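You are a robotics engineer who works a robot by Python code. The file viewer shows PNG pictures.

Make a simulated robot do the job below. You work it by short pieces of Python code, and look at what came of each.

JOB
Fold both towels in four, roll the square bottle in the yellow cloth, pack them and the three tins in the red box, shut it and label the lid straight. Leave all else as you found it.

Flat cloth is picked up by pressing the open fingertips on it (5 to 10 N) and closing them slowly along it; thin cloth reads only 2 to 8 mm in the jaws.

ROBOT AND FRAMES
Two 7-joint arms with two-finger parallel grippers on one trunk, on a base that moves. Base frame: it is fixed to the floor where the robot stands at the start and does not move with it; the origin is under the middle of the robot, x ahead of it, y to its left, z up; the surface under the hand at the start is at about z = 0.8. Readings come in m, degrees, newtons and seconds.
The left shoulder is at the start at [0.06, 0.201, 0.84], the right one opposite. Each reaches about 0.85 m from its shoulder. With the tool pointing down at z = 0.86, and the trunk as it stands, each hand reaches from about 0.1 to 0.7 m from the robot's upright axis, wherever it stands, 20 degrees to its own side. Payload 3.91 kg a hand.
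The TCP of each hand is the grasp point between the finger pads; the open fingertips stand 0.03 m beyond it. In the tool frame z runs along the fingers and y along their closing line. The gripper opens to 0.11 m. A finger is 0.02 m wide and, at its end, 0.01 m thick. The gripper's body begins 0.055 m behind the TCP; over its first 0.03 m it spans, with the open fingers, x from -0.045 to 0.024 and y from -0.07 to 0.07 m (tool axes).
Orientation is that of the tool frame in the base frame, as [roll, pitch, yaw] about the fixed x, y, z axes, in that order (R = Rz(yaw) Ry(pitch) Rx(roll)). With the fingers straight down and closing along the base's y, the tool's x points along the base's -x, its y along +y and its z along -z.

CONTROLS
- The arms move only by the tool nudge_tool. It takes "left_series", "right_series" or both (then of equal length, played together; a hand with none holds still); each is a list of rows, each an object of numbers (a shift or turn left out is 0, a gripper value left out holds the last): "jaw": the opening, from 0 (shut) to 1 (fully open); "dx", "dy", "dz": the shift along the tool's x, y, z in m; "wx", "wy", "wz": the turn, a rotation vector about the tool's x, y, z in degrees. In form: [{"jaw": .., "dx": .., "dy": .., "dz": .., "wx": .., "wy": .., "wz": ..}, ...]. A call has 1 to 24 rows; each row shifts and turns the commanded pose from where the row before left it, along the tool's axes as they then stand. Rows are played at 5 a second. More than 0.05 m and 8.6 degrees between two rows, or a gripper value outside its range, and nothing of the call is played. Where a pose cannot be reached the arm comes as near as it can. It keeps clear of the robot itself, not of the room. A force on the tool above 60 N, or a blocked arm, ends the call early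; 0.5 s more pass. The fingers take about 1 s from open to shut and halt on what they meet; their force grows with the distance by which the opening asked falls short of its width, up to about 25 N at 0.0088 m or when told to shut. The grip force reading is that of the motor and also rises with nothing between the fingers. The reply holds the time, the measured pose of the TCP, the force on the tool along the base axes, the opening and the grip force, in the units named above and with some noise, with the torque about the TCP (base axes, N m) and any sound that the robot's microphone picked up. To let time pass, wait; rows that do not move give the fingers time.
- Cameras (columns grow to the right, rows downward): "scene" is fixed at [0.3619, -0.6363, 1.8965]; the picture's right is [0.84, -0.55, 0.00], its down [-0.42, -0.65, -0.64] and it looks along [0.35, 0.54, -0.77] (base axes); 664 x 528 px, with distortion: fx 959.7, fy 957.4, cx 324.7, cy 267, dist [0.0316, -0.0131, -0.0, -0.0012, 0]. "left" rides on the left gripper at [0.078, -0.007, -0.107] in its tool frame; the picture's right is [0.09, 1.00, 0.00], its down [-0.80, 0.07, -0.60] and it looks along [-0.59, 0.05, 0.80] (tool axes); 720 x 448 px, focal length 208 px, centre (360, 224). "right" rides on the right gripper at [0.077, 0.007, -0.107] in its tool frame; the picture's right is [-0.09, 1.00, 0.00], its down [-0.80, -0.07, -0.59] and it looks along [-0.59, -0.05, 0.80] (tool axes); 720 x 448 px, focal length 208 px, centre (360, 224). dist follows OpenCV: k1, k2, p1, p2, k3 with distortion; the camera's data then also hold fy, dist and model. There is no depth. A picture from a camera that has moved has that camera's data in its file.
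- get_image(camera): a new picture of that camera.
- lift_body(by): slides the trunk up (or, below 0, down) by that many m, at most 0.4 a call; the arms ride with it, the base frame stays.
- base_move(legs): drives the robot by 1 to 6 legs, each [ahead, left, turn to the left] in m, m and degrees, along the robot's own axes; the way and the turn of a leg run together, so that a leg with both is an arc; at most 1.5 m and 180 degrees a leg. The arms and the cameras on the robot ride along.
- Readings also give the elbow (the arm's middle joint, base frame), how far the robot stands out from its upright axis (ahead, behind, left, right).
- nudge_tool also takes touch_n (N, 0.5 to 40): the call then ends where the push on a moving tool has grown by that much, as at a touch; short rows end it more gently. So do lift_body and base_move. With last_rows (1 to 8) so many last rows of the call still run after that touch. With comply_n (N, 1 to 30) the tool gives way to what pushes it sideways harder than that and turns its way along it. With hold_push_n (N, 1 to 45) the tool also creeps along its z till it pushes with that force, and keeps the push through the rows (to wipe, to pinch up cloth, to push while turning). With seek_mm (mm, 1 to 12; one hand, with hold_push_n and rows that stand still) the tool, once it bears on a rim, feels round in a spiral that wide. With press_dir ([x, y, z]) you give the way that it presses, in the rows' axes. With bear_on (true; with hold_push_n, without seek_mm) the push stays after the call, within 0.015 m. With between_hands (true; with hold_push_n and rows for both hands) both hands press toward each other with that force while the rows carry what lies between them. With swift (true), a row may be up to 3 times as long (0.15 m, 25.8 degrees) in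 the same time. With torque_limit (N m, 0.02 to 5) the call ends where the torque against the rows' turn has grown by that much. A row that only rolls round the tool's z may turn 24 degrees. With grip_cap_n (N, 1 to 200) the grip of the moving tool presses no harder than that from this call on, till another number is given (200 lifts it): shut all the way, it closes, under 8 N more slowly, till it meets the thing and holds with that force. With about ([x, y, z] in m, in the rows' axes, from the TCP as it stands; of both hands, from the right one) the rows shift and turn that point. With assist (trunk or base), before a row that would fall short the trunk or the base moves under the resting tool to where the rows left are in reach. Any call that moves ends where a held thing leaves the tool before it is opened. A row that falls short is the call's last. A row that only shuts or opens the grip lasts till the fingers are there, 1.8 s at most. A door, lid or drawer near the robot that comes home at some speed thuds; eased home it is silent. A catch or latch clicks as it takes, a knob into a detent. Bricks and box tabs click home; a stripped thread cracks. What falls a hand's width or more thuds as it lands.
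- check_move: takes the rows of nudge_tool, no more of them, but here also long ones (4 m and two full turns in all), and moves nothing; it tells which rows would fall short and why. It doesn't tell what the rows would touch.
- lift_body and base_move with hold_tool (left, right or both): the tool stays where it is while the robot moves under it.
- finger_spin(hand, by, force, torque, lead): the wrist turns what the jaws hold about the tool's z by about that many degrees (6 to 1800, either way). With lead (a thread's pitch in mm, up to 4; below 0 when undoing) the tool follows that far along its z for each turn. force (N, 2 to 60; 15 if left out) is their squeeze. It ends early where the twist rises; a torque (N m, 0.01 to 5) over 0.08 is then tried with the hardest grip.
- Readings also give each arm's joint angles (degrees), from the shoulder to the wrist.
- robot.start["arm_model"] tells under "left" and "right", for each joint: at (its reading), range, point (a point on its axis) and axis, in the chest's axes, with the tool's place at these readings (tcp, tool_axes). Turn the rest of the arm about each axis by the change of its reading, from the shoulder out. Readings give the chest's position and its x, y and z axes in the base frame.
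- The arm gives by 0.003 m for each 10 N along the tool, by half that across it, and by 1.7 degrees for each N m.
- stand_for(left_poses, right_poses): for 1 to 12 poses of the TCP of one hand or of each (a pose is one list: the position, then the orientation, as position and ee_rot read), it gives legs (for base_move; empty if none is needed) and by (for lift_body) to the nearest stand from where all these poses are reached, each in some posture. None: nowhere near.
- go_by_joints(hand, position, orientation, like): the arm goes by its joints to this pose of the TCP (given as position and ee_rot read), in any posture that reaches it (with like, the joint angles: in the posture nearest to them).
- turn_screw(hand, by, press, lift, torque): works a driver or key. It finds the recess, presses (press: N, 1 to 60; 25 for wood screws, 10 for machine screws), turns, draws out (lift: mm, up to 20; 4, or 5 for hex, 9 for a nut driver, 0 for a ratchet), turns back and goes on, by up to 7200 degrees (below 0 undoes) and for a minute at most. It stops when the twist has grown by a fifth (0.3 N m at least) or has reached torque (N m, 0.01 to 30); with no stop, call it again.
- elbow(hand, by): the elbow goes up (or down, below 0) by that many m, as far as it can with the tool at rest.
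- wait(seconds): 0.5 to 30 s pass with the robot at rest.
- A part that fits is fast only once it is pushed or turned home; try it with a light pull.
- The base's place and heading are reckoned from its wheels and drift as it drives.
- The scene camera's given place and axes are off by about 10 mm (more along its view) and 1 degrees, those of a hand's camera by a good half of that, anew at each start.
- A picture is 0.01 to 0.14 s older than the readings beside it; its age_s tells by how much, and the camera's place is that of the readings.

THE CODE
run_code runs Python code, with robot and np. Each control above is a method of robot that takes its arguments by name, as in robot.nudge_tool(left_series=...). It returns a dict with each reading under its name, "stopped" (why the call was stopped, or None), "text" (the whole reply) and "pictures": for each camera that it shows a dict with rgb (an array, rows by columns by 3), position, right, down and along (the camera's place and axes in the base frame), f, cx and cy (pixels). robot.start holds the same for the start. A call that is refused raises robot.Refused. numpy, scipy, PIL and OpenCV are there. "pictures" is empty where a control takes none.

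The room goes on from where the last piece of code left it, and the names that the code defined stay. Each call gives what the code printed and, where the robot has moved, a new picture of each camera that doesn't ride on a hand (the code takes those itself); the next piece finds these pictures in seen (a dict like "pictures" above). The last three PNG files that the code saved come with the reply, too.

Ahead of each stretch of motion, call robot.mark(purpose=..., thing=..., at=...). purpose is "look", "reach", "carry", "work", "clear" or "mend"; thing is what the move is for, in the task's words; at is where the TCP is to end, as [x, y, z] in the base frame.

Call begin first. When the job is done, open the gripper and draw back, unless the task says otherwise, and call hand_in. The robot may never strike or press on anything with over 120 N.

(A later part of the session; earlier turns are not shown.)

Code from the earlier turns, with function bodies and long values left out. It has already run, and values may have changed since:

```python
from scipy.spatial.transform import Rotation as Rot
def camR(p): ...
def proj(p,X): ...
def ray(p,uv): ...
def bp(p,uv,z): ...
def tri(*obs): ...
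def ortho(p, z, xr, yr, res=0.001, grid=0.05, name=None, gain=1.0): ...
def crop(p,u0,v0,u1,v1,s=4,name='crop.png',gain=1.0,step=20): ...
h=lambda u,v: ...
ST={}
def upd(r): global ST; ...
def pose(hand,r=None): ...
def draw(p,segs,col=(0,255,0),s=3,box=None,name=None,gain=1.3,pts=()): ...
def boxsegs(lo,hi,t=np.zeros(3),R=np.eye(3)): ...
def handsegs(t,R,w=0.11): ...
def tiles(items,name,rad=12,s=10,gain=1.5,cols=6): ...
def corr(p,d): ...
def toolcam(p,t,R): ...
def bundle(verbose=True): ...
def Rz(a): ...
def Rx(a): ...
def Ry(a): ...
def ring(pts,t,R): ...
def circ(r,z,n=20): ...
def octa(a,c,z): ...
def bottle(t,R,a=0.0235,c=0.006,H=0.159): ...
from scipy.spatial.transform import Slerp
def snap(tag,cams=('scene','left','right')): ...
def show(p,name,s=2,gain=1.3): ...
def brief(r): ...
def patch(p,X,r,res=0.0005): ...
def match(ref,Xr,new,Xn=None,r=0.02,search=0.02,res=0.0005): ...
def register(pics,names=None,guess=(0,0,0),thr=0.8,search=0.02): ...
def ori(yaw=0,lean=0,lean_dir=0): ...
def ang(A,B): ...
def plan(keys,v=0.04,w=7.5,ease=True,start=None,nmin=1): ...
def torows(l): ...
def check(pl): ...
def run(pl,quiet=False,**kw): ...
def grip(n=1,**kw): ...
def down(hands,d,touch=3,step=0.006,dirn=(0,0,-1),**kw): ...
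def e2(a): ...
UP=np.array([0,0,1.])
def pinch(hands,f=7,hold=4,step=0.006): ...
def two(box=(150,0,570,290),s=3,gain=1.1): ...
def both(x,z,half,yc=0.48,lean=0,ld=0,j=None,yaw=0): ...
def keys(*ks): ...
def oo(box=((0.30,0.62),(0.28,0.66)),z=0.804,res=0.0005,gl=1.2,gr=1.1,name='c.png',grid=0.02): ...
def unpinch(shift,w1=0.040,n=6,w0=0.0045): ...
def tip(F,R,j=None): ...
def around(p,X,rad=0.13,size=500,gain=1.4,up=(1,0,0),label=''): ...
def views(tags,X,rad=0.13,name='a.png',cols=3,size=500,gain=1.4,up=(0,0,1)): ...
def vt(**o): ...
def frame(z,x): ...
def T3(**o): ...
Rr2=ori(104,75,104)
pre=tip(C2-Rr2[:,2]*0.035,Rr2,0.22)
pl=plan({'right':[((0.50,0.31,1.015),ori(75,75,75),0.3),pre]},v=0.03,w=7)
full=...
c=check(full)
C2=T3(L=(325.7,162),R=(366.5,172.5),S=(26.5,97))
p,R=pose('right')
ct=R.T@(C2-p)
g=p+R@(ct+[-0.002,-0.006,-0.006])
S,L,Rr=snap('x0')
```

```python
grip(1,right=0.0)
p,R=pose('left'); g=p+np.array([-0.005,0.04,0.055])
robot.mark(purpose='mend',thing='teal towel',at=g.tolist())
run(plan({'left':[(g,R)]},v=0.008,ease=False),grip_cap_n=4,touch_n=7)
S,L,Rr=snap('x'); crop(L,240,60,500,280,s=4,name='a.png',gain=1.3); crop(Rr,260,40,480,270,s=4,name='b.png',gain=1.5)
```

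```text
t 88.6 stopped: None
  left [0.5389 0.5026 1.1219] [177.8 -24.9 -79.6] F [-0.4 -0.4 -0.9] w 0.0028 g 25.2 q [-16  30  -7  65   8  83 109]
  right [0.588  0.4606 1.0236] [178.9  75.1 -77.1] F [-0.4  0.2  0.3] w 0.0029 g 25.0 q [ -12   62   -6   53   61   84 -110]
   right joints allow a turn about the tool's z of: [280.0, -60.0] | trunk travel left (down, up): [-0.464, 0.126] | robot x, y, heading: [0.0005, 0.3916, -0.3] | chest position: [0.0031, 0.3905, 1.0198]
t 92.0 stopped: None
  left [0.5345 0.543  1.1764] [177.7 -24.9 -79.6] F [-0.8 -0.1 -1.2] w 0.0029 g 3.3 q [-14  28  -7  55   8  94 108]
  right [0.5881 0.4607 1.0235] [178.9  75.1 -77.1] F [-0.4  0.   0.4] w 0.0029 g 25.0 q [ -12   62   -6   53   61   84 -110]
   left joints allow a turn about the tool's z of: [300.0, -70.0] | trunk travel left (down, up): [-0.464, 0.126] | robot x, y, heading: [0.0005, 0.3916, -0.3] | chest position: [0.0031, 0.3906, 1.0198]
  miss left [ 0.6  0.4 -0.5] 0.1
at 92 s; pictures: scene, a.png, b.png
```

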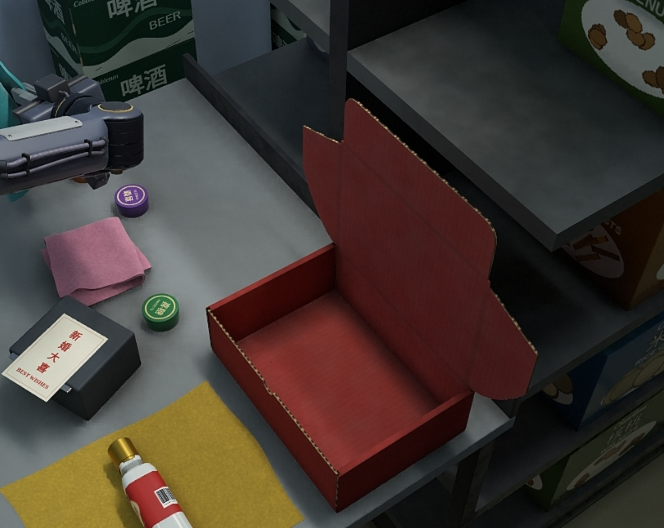

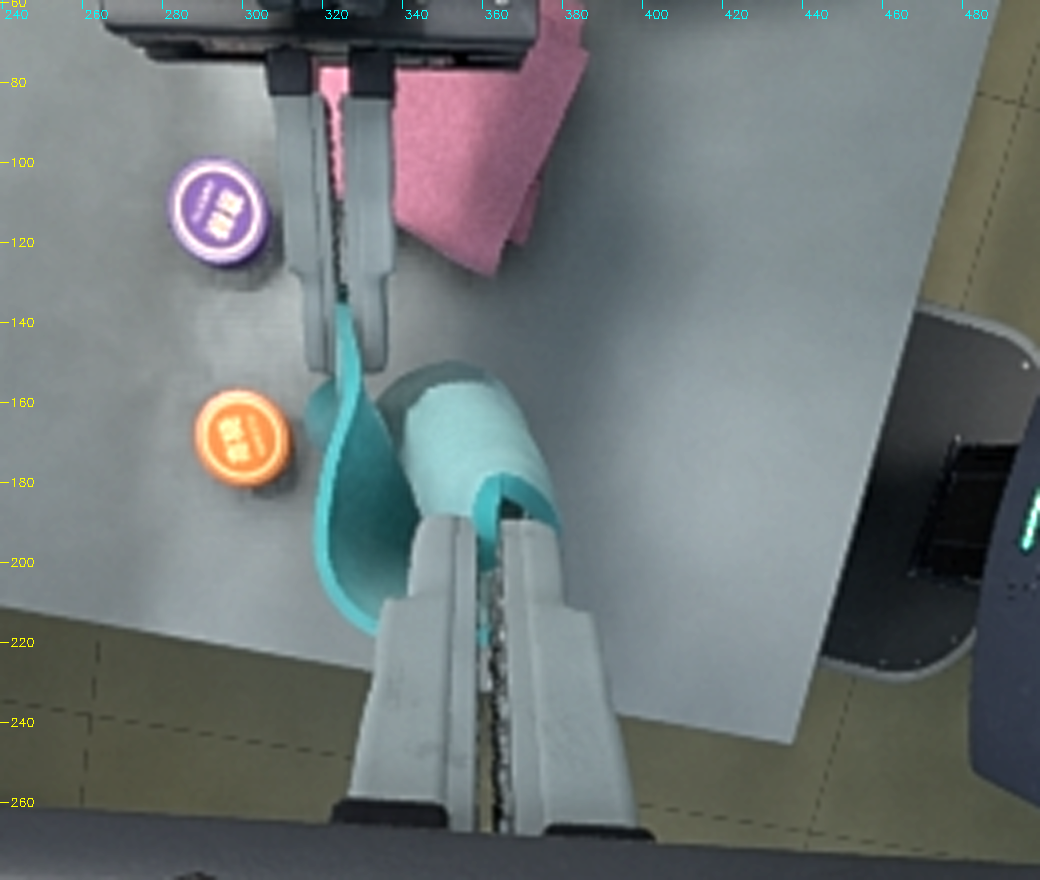

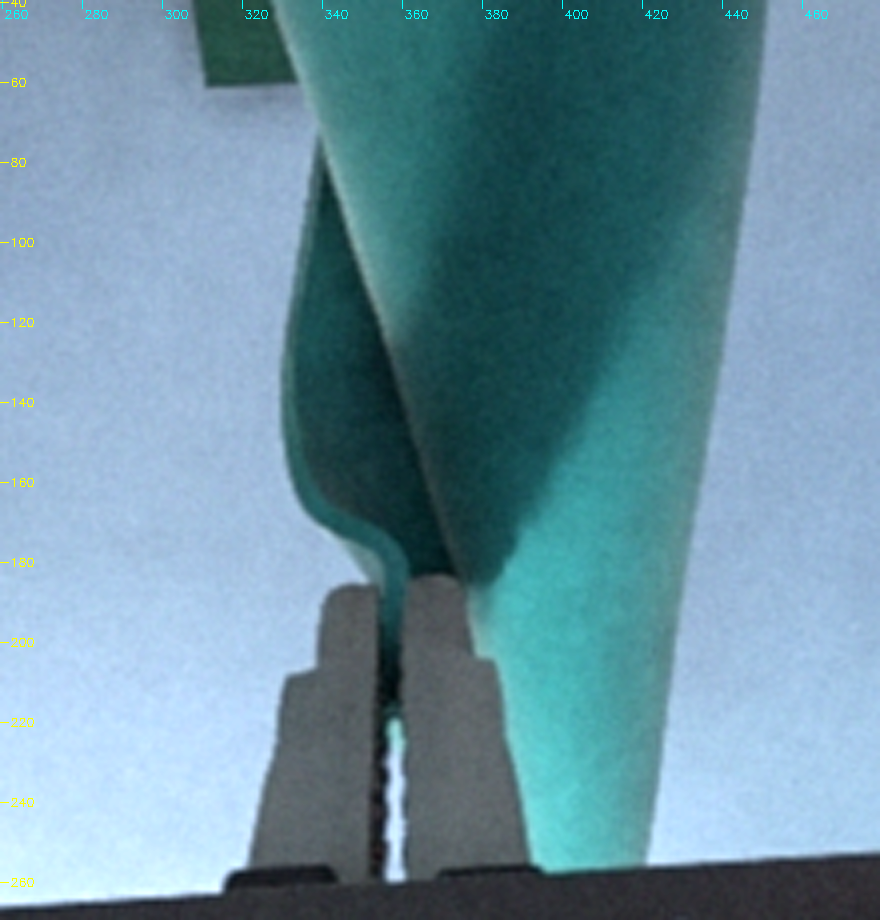

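```python
rows=[{'wz':float(a),'jaw':0.0} for a in [12]+[24]*10+[16,8]]
print(robot.check_move(left_series=rows)['text'])
robot.mark(purpose='mend',thing='teal towel',at=pose('left')[0].tolist())
r=upd(robot.nudge_tool(left_series=rows,grip_cap_n=200)); brief(r)
S,L,Rr=snap('y'); crop(L,200,40,520,290,s=4,name='a.png',gain=1.3); crop(Rr,240,0,520,270,s=4,name='b.png',gain=1.5); crop(S,0,0,200,280,s=4,name='c.png',gain=1.5);
```

```text
every row is in reach
t 98.0 stopped: None
  left [0.5339 0.5431 1.1769] [154.9  -0.2   4.3] F [-0.3 -0.2 -1.1] w 0.0022 g 25.0 q [  11   32   41   55  -17   95 -154]
  right [0.5881 0.4608 1.0235] [178.9  75.1 -77.1] F [-0.3  0.1  0.6] w 0.0029 g 24.6 q [ -12   62   -6   53   61   84 -110]
   left joints allow a turn about the tool's z of: [20.0, -350.0] | trunk travel left (down, up): [-0.464, 0.126] | robot x, y, heading: [0.0005, 0.3916, -0.3] | chest position: [0.0032, 0.3907, 1.0198]
at 98 s; pictures: scene, a.png, b.png, c.png
```

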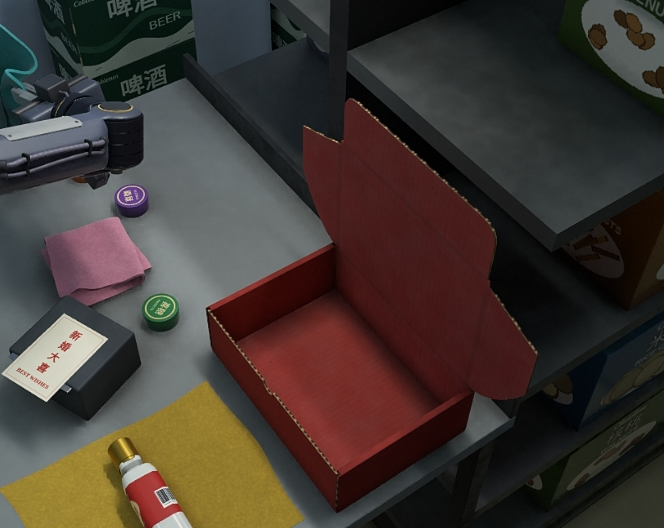

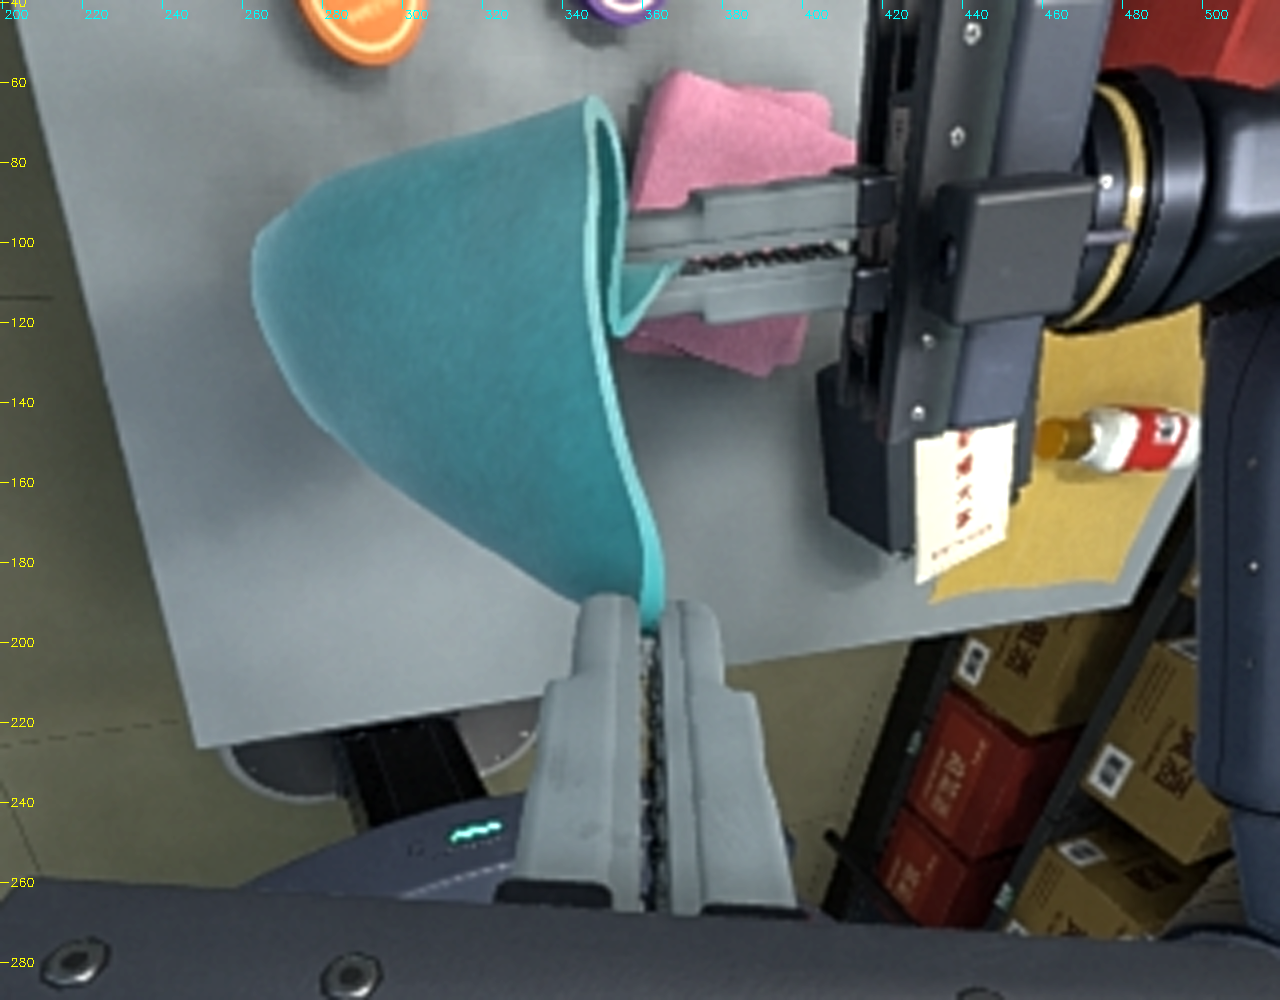

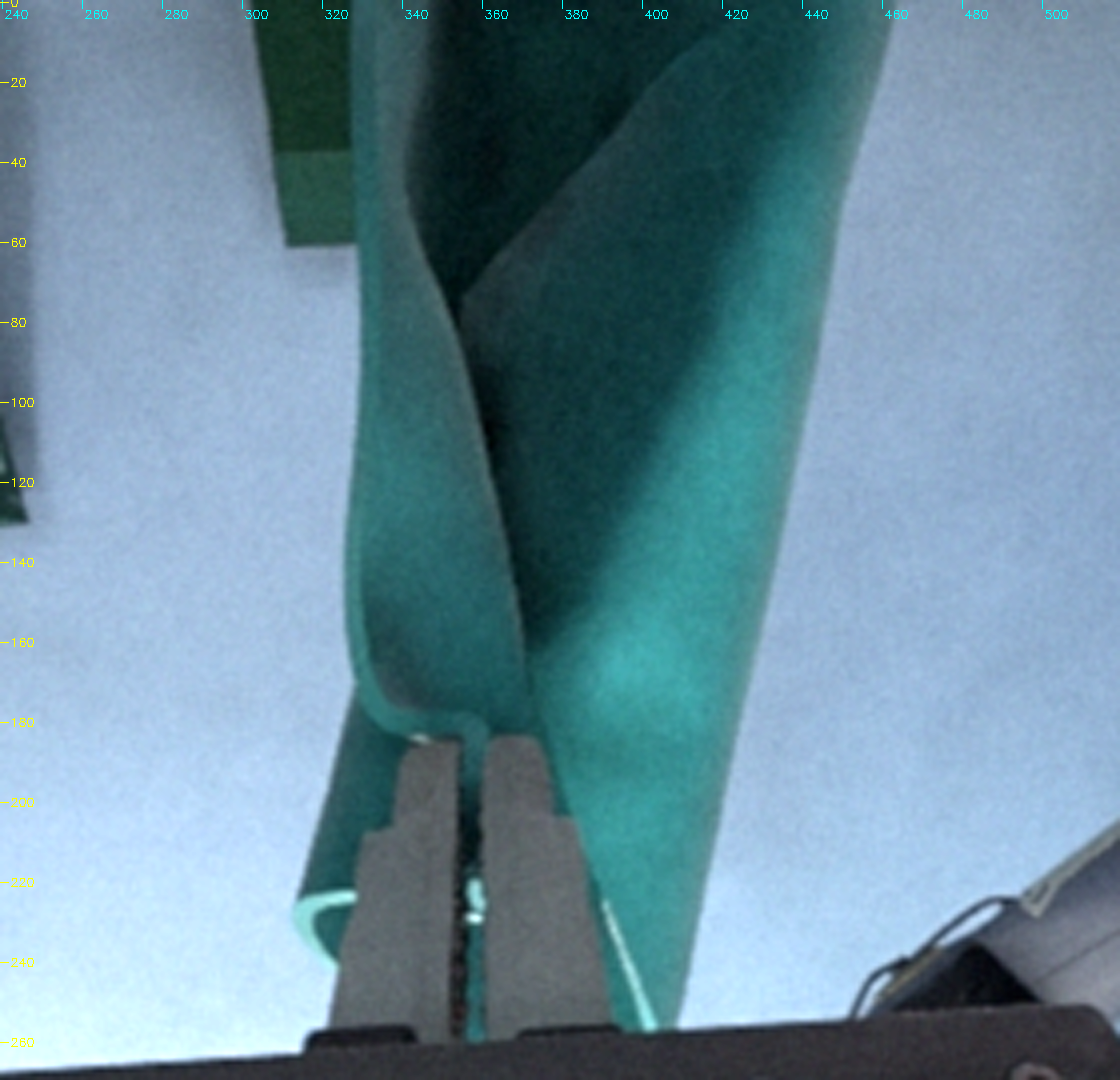

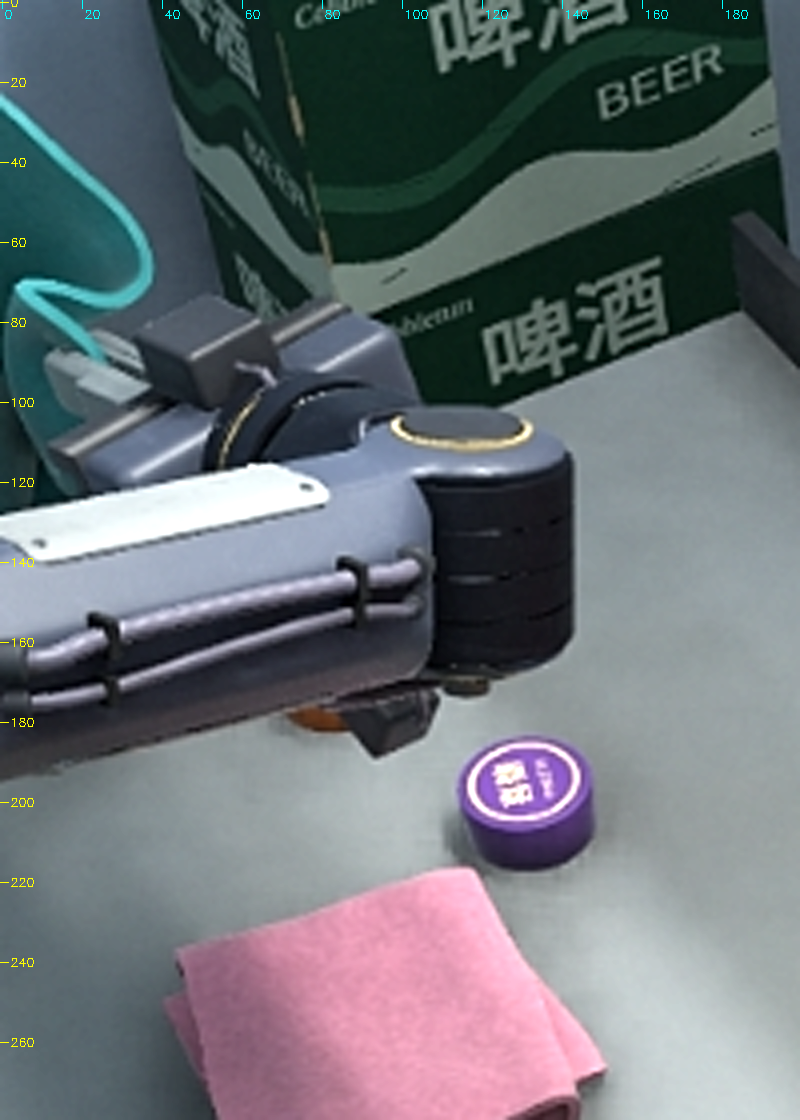

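```python
RLt=ori(-192,8,-90); RRt=ori(90,35,90)
pl=plan({'left':[tip((0.51,0.555,1.14),ori(-180,20,-90)),tip((0.44,0.585,1.115),ori(-186,12,-90)),tip((0.365,0.592,1.095),RLt)],
         'right':[tip((0.55,0.465,1.065),ori(100,64,100)),tip((0.46,0.42,1.095),ori(93,46,93)),tip((0.365,0.392,1.095),RRt)]},v=0.028)
c=check(pl)
if 'every row' in c['text']:
    robot.mark(purpose='work',thing='teal towel',at=pl['left'][-1][0].tolist())
    run(pl)
    S,L,Rr=snap('z'); crop(L,200,20,560,290,s=4,name='a.png',gain=1.3); crop(Rr,240,0,520,270,s=4,name='b.png',gain=1.3)
```

```text
11 rows; check: every row is in reach
t 103.7 stopped: None
  left [0.3657 0.5967 1.1242] [172.   -1.8 -12.2] F [-0.2  0.4 -0.2] w 0.0022 g 25.2 q [  70    4   88   97  -16   87 -173]
  right [0.3638 0.3748 1.1193] [-179.9   35.1  -89.9] F [-0.1  0.1  0.4] w 0.0029 g 25.4 q [-48   9 -23 102  19  65 -72]
   left joints allow a turn about the tool's z of: [40.0, -340.0] | right joints allow a turn about the tool's z of: [250.0, -100.0] | trunk travel left (down, up): [-0.464, 0.126] | robot x, y, heading: [0.0005, 0.3916, -0.3] | chest position: [0.0015, 0.3905, 1.0204]
  miss left [ 0.7  0.5 -0.5] 0.4
  miss right [-1.2  0.  -0.3] 0.1
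at 104 s; pictures: scene, a.png, b.png
```

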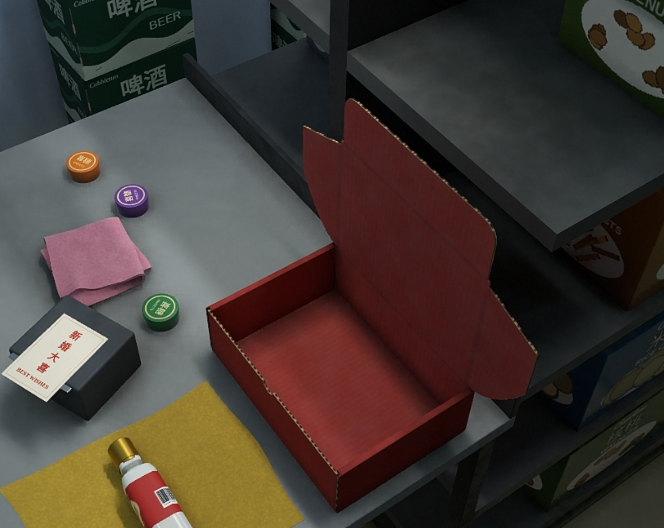

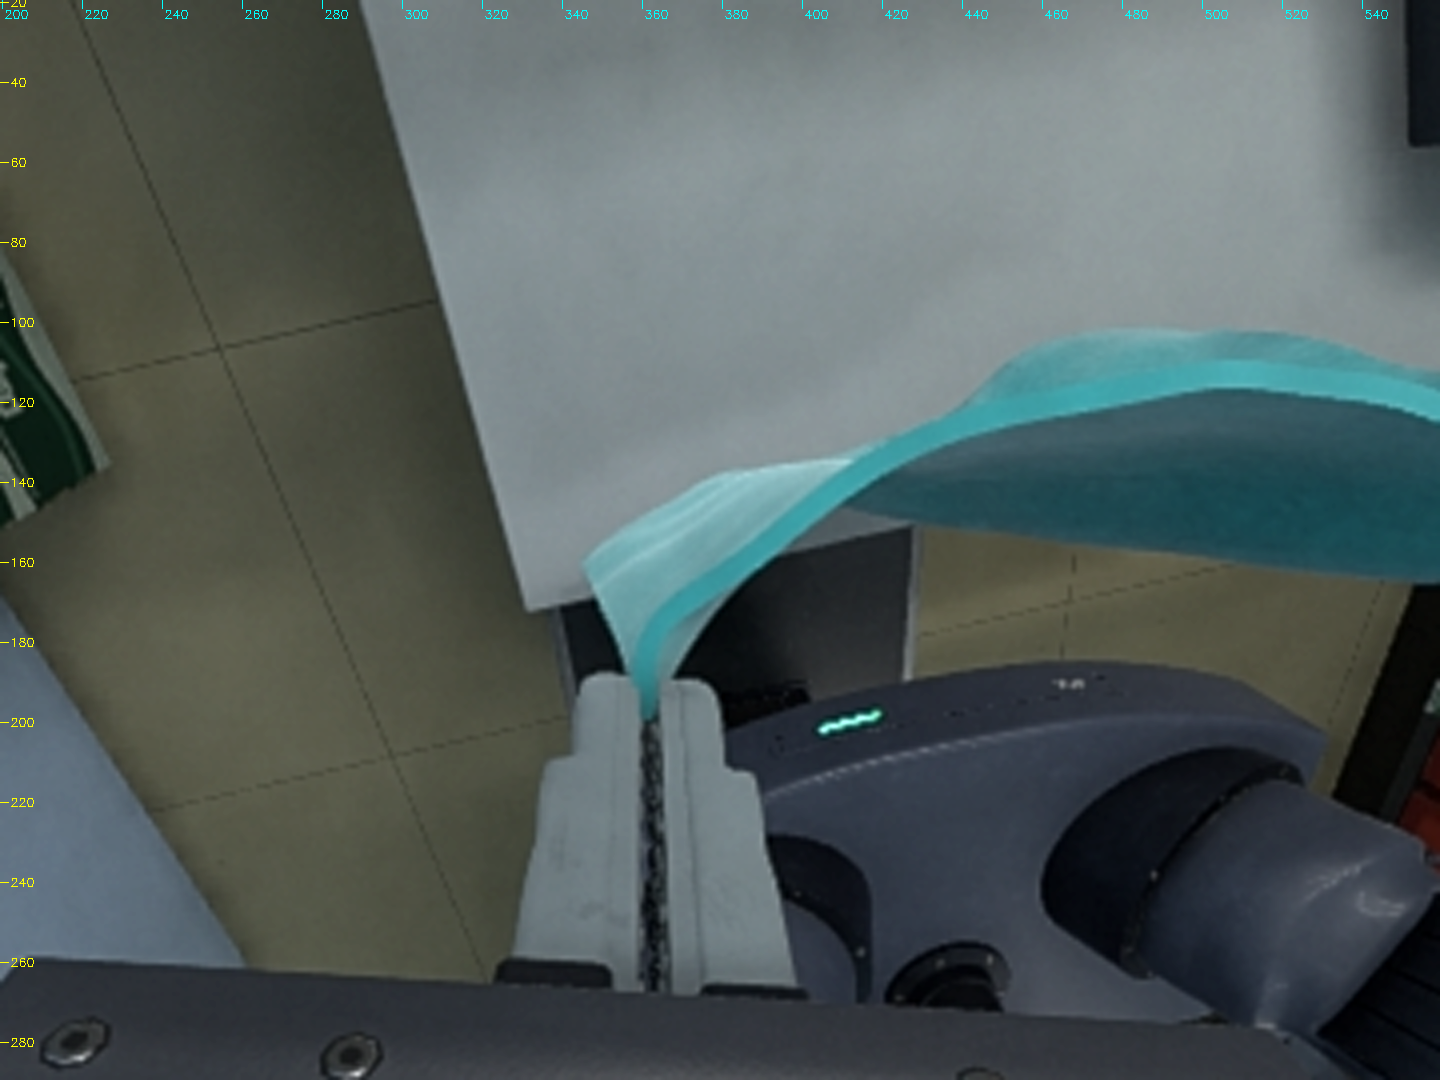

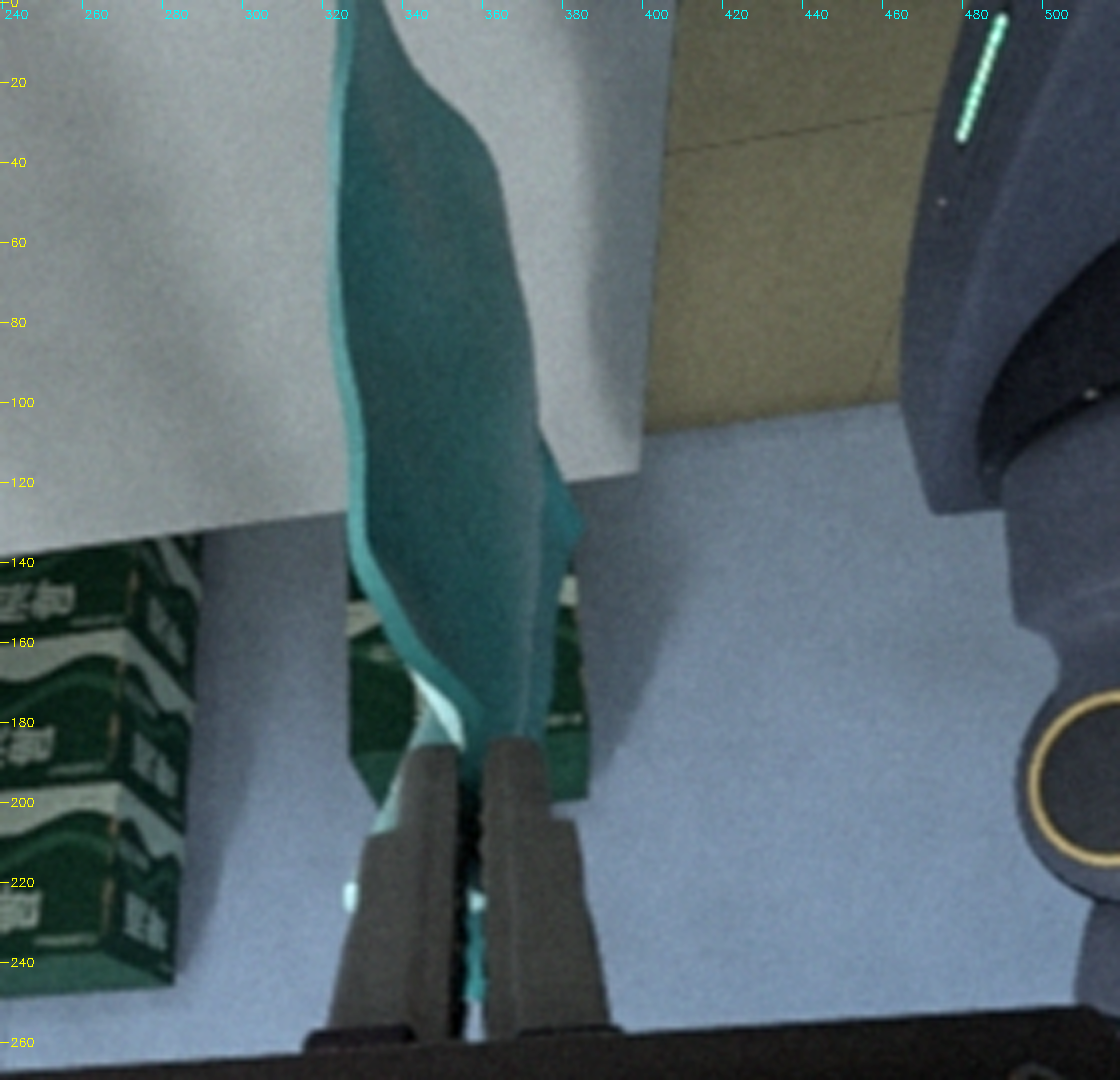

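```python
print(ST['left_elbow'],ST['right_elbow'])
RLt2=ori(-186,8,-90)
pl=plan({'left':[tip((0.36,0.598,1.045),ori(-190,8,-90)),tip((0.41,0.599,0.985),RLt2),tip((0.498,0.599,0.915),RLt2)],
         'right':[tip((0.36,0.386,1.04),RRt),tip((0.41,0.385,0.98),RRt),tip((0.498,0.385,0.91),RRt)]},v=0.022)
c=check(pl)
if 'every row' in c['text']:
    robot.mark(purpose='work',thing='teal towel',at=pl['left'][-1][0].tolist())
    run(pl); print(ST['left_elbow'],ST['right_elbow'])
    S,L,Rr=snap('A'); crop(L,220,20,620,290,s=3,name='a.png',gain=1.3); crop(Rr,240,0,620,270,s=3,name='b.png',gain=1.3); oo(gl=1.4,gr=1.3)
```

```text
[0.07, 0.73, 1.329] [0.094, 0.109, 1.347]
13 rows; check: every row is in reach
t 109.3 stopped: None
  left [0.4979 0.6044 0.944 ] [172.1  -0.9  -5.8] F [-0.1  0.3 -0.3] w 0.0022 g 25.2 q [  38   44   61   91  -51   76 -152]
  right [0.498  0.3677 0.9347] [179.9  35.  -90.2] F [-0.5  0.1  0.1] w 0.0029 g 24.4 q [ -26   40  -20   93   36   52 -104]
   left joints allow a turn about the tool's z of: [30.0, -360.0] | right joints allow a turn about the tool's z of: [290.0, -140.0] | trunk travel left (down, up): [-0.464, 0.126] | robot x, y, heading: [0.0005, 0.3916, -0.3] | chest position: [0.0027, 0.3909, 1.0204]
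  miss left [-0.1  1.2 -0.7] 0.2
  miss right [ 0.  -0.1  0.1] 0.2
[0.245, 0.811, 1.201] [0.257, 0.188, 1.295]
at 109 s; pictures: scene, a.png, b.png, c.png
```

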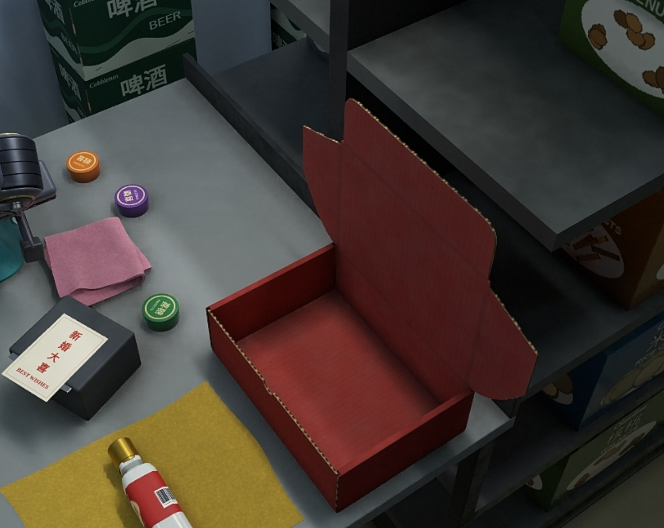

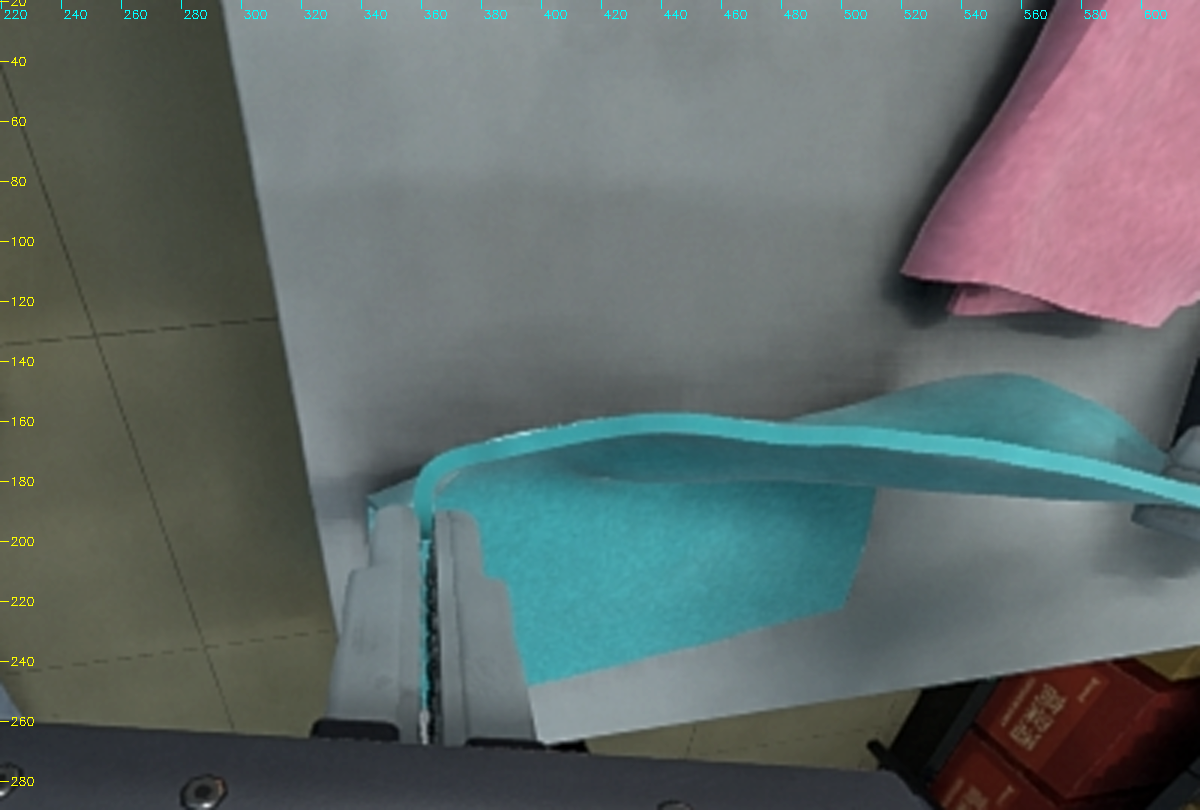

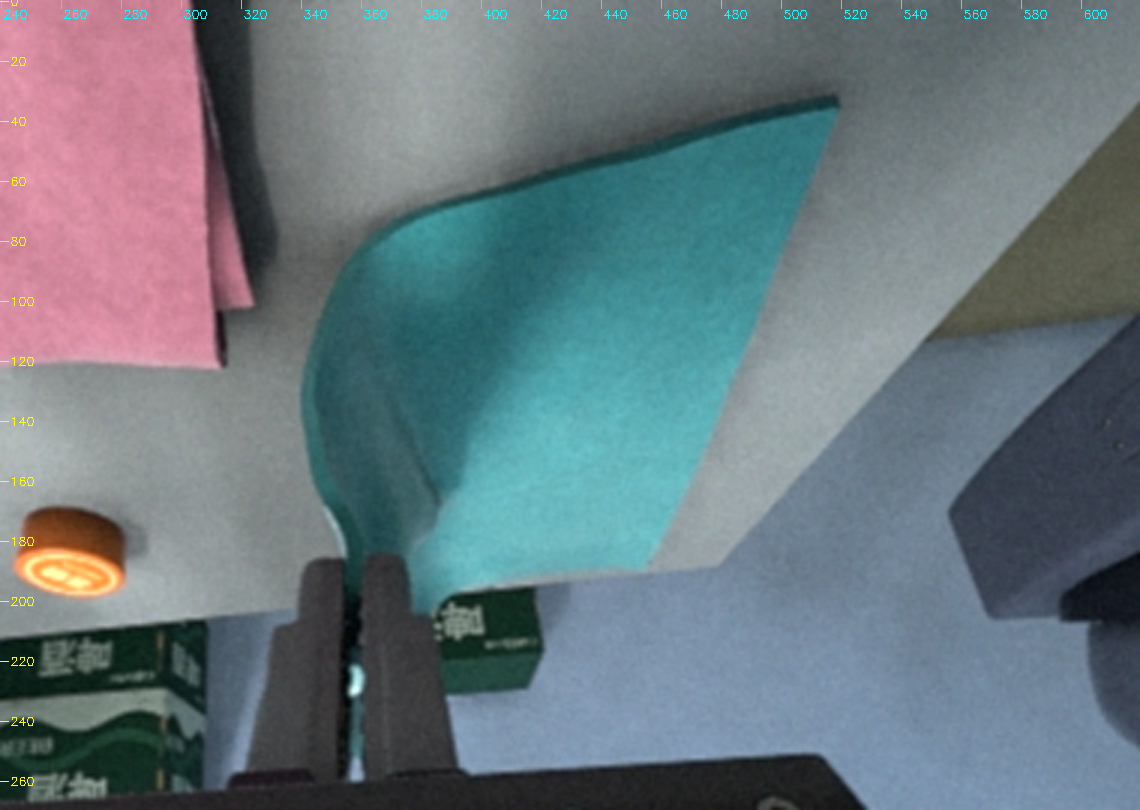

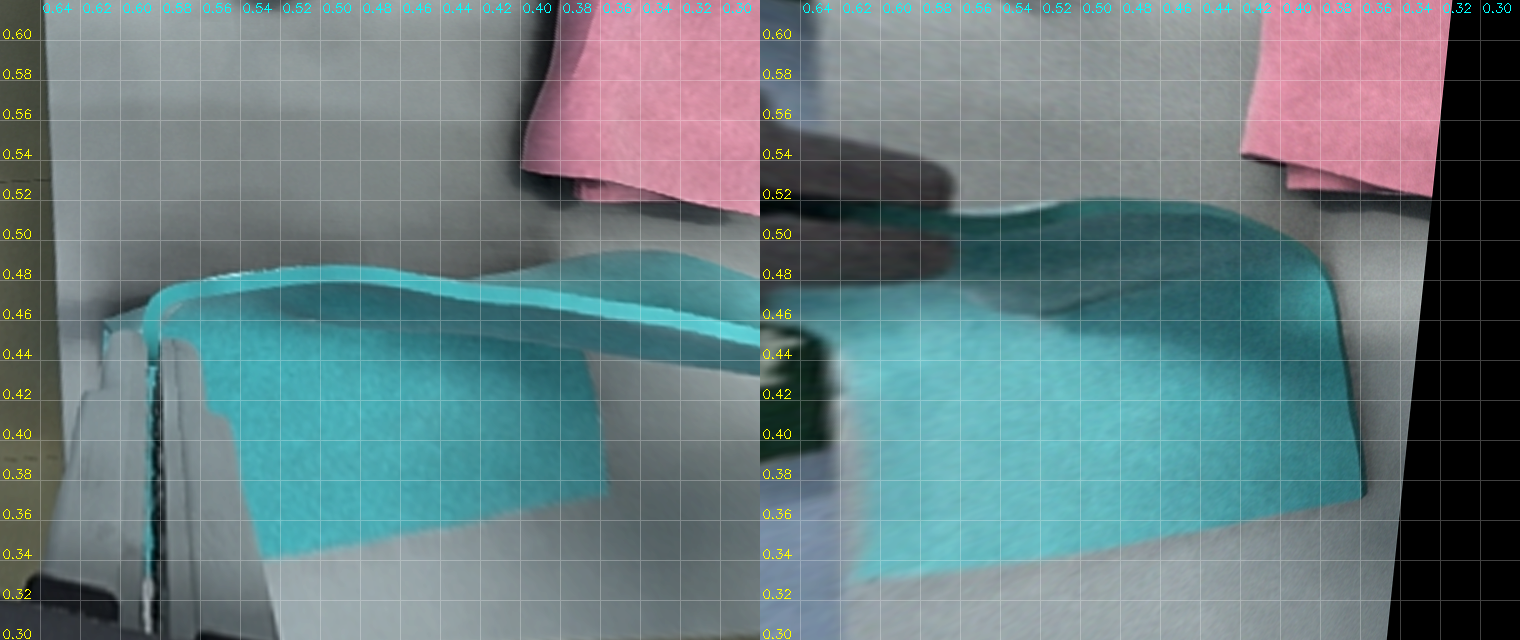

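```python
for yaw,lean,ld in [(-215,0,0),(-235,0,0),(-235,15,10),(-255,15,10),(-255,25,10),(-275,25,10),(-275,25,45),(-255,20,60),(-295,25,20),(-255,25,-20)]:
    Re=ori(yaw,lean,ld); Rm_=Slerp([0,1],Rot.from_matrix([pose('left')[1],Re]))(0.5).as_matrix()
    pl=plan({'left':[tip((0.41,0.598,0.885),Rm_),tip((0.338,0.594,0.822),Re)]},v=0.02)
    print(yaw,lean,ld,end=' : '); check(pl)
```

```text
-215 0 0 : 11 rows; check: every row is in reach
-235 0 0 : 11 rows; check: every row is in reach
-235 15 10 : 11 rows; check: every row is in reach
-255 15 10 : 11 rows; check: left hand would fall short: row 10 (row 10: joint 7 at its end (1 is at the shoulder); short by 0.006 m and 2.0 degrees; another posture of the arm reaches the last pose; with assist the robot looks for a place from which the rows are in reach)
-255 25 10 : 12 rows; check: every row is in reach
-275 25 10 : 14 rows; check: left hand would fall short: row 10, 11, 12, 13 (row 10: joint 7 at its end (1 is at the shoulder); short by 0.011 m and 6.0 degrees; another posture of the arm reaches the last pose; with assist the robot looks for a place from which the rows are in reach)
-275 25 45 : 14 rows; check: left hand would fall short: row 11, 12, 13, 14 (row 11: joint 7 at its end (1 is at the shoulder); short by 0.014 m and 7.0 degrees; another posture of the arm reaches the last pose; with assist the robot looks for a place from which the rows are in reach)
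-255 20 60 : 11 rows; check: every row is in reach
-295 25 20 : 17 rows; check: left hand would fall short: row 9, 10, 11, 12, 13, 14, 15, 16, 17 (row 9: joint 7 at its end (1 is at the shoulder); short by 0.005 m and 5.0 degrees; another posture of the arm reaches the last pose; with assist the robot looks for a place from which the rows are in reach)
-255 25 -20 : 12 rows; check: every row is in reach
at 109 s; pictures: scene
```

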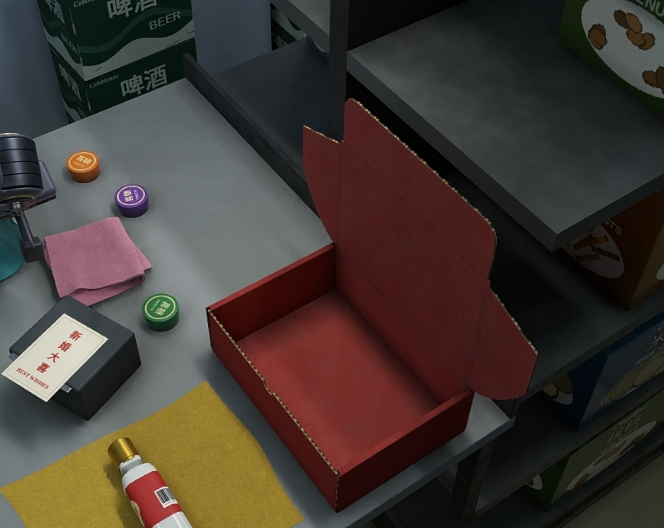

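```python
RLe=ori(-252,25,-20); RRe=Rz(10)@Ry(-42)@RRt
sl=lambda A,B,t:Slerp([0,1],Rot.from_matrix([A,B]))(t).as_matrix()
RL0=pose('left')[1]; RR0=pose('right')[1]
print(RRe[:,2])
pl=plan({'left':[tip((0.44,0.601,0.915),sl(RL0,RLe,0.3)),tip((0.38,0.596,0.88),sl(RL0,RLe,0.68)),tip((0.339,0.591,0.822),RLe)],
         'right':[tip((0.462,0.386,0.905),sl(RR0,RRe,0.3)),tip((0.417,0.381,0.872),sl(RR0,RRe,0.68)),tip((0.387,0.376,0.821),RRe)]},v=0.016,w=6)
c=check(pl)
if 'every row' in c['text']:
    robot.mark(purpose='work',thing='teal towel',at=pl['left'][-1][0].tolist())
    run(pl); print(ST['left_elbow'],ST['right_elbow'])
    S,L,Rr=snap('B'); crop(L,160,0,520,290,s=3,name='a.png',gain=1.4); crop(Rr,200,20,560,270,s=3,name='b.png',gain=1.3); oo(gl=1.4,gr=1.3,z=0.807,box=((0.28,0.58),(0.30,0.66)))
```

```text
[ 0.4402  0.66   -0.6087]
15 rows; check: every row is in reach
t 113.5 stopped: None
  left [0.3281 0.596  0.8494] [-159.7  -15.   -74.9] F [-0.4 -0.4 -0.4] w 0.0022 g 24.9 q [  69   38   71  147 -105   42 -169]
  right [0.3741 0.3547 0.8395] [-132.7   25.   -55.2] F [-0.2  0.   0.5] w 0.0029 g 25.2 q [  43   60   50  138   21  -29 -159]
   left joints allow a turn about the tool's z of: [70.0, -360.0] | right joints allow a turn about the tool's z of: [360.0, -170.0] | trunk travel left (down, up): [-0.464, 0.126] | robot x, y, heading: [0.0005, 0.3916, -0.3] | chest position: [0.0018, 0.3905, 1.0201]
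  miss left [1.  0.7 0.2] 0.2
  miss right [ 0.3 -1.5  0.2] 0.5
[0.137, 0.864, 1.205] [0.275, -0.056, 1.111]
at 114 s; pictures: scene, a.png, b.png, c.png
```

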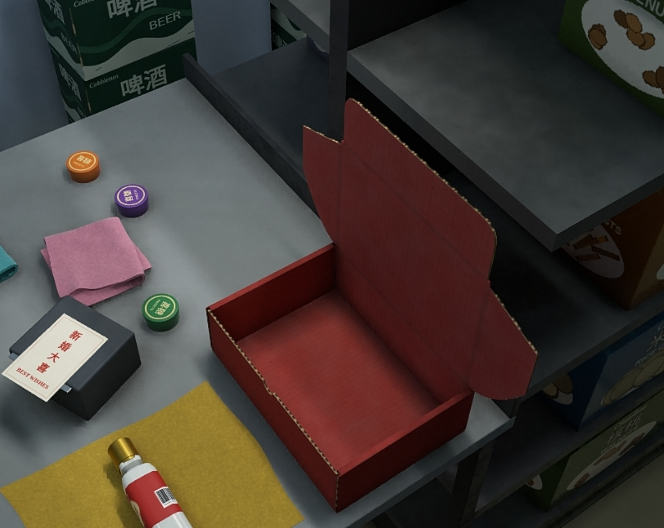

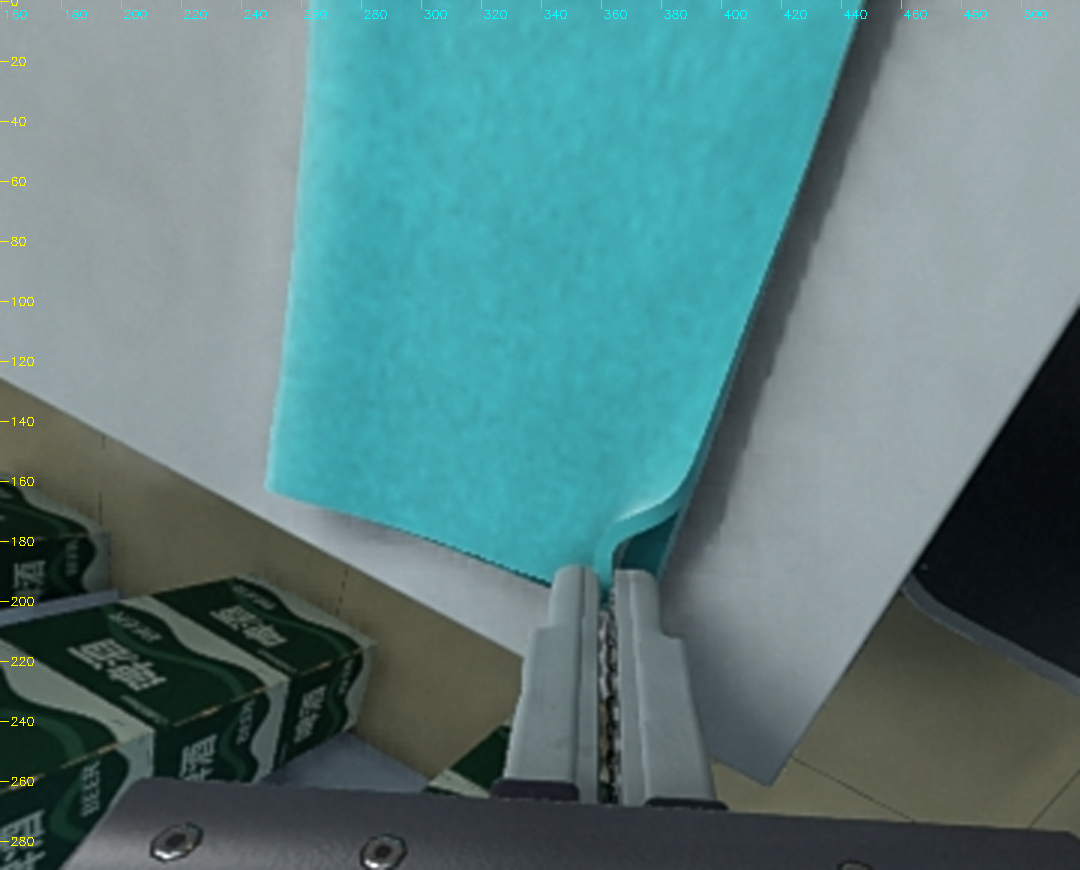

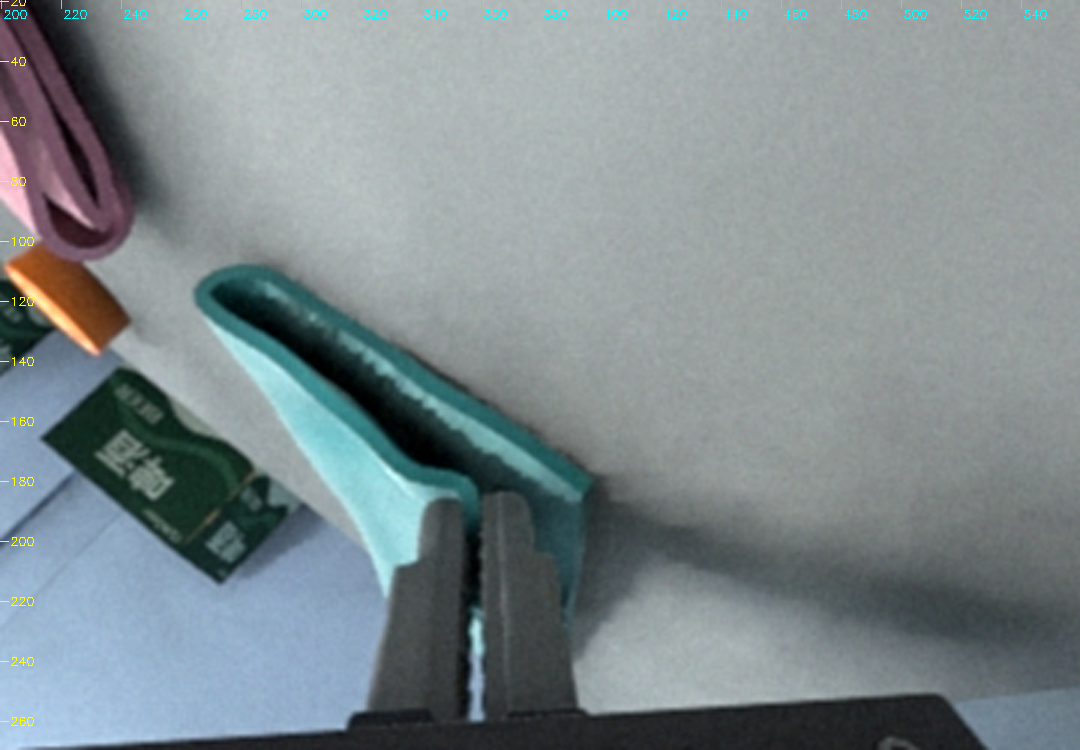

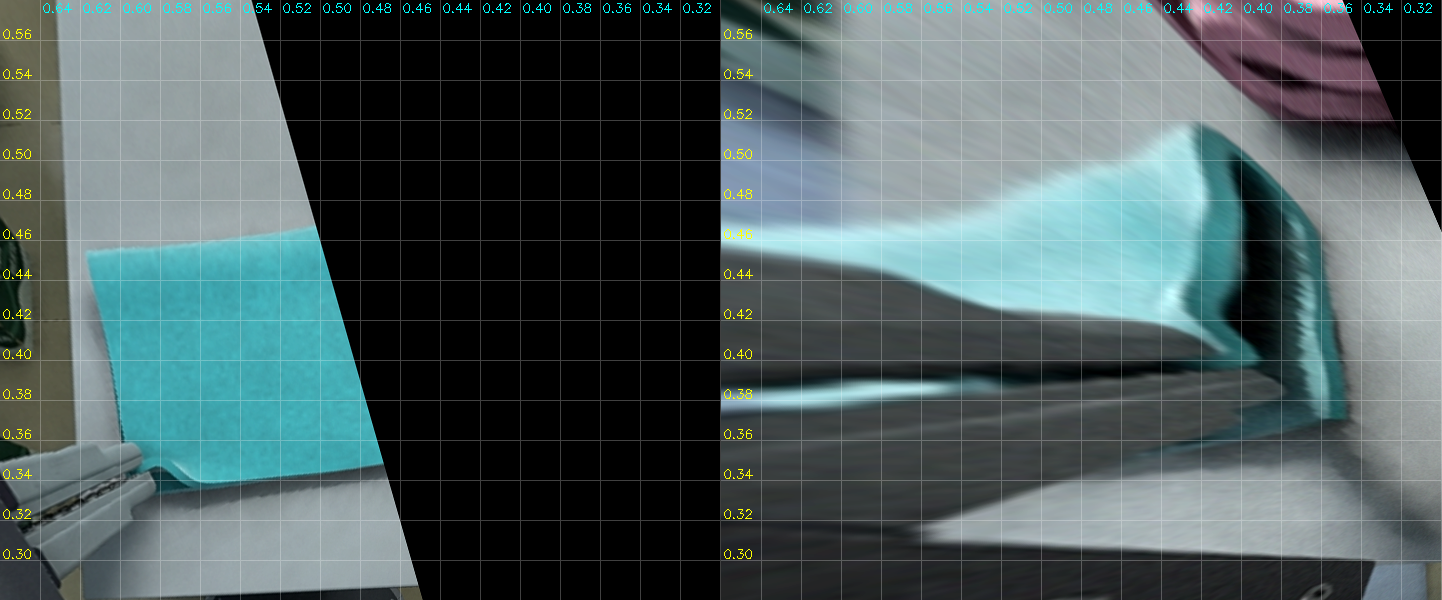

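```python
pL,RL0=pose('left'); pR,RR0=pose('right')
robot.mark(purpose='clear',thing='teal towel',at=(pR+[0,0,0.04]).tolist())
run({'left':[(pL,RL0,0),(pL,RL0,0.2),(pL+UP*0.002,RL0,0.22),(pL+UP*0.003,RL0,0.22)],'right':[(pR,RR0,0),(pR,RR0,0.15),(pR+UP*0.003,RR0,0.17),(pR+UP*0.004,RR0,0.17)]},quiet=True)
pL,RL0=pose('left'); pR,RR0=pose('right')
RLw=ori(-100,12,-100); Rg=ori(10)
pl=plan({'left':[(pL+[-0.008,0.012,0.025],RL0,0.25),((0.36,0.66,0.93),sl(RL0,RLw,0.4),0.35),((0.41,0.70,0.98),RLw,0.37)],
         'right':[(pR+[-0.015,-0.022,0.022],RR0,0.2),((0.38,0.37,0.91),sl(RR0,Rg,0.4),0.35),((0.41,0.485,0.89),Rg,0.42)]},v=0.03,w=8.2)
c=check(pl)
if 'every row' in c['text']:
    robot.mark(purpose='reach',thing='teal towel',at=[0.41,0.488,0.838])
    run(pl)
    S,L,Rr=snap('C'); crop(L,160,0,560,290,s=3,name='a.png',gain=1.2); crop(Rr,160,20,560,270,s=3,name='b.png',gain=1.2); oo(gl=1.3,gr=1.2,z=0.808,box=((0.28,0.58),(0.30,0.66)))
```

```text
22 rows; check: every row is in reach
t 122.7 stopped: None
  left [0.4099 0.7002 0.9806] [-179.8   11.7   80.1] F [ 0.1  0.2 -0.3] w 0.0391 g 0.1 q [ -41   61 -105  100 -126  -91   15]
  right [0.4096 0.4849 0.8896] [-179.7    0.  -170. ] F [ 0.  -0.3  0.3] w 0.0449 g 0.1 q [ -14   60   43   89  125  -70 -112]
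   left joints allow a turn about the tool's z of: [220.0, -60.0] | right joints allow a turn about the tool's z of: [220.0, -60.0] | trunk travel left (down, up): [-0.464, 0.126] | robot x, y, heading: [0.0005, 0.3916, -0.3] | chest position: [0.0027, 0.3907, 1.02]
  miss left [-0.1  0.2  0.6] 0.4
  miss right [-0.4 -0.1 -0.4] 0.3
at 123 s; pictures: scene, a.png, b.png, c.png
```

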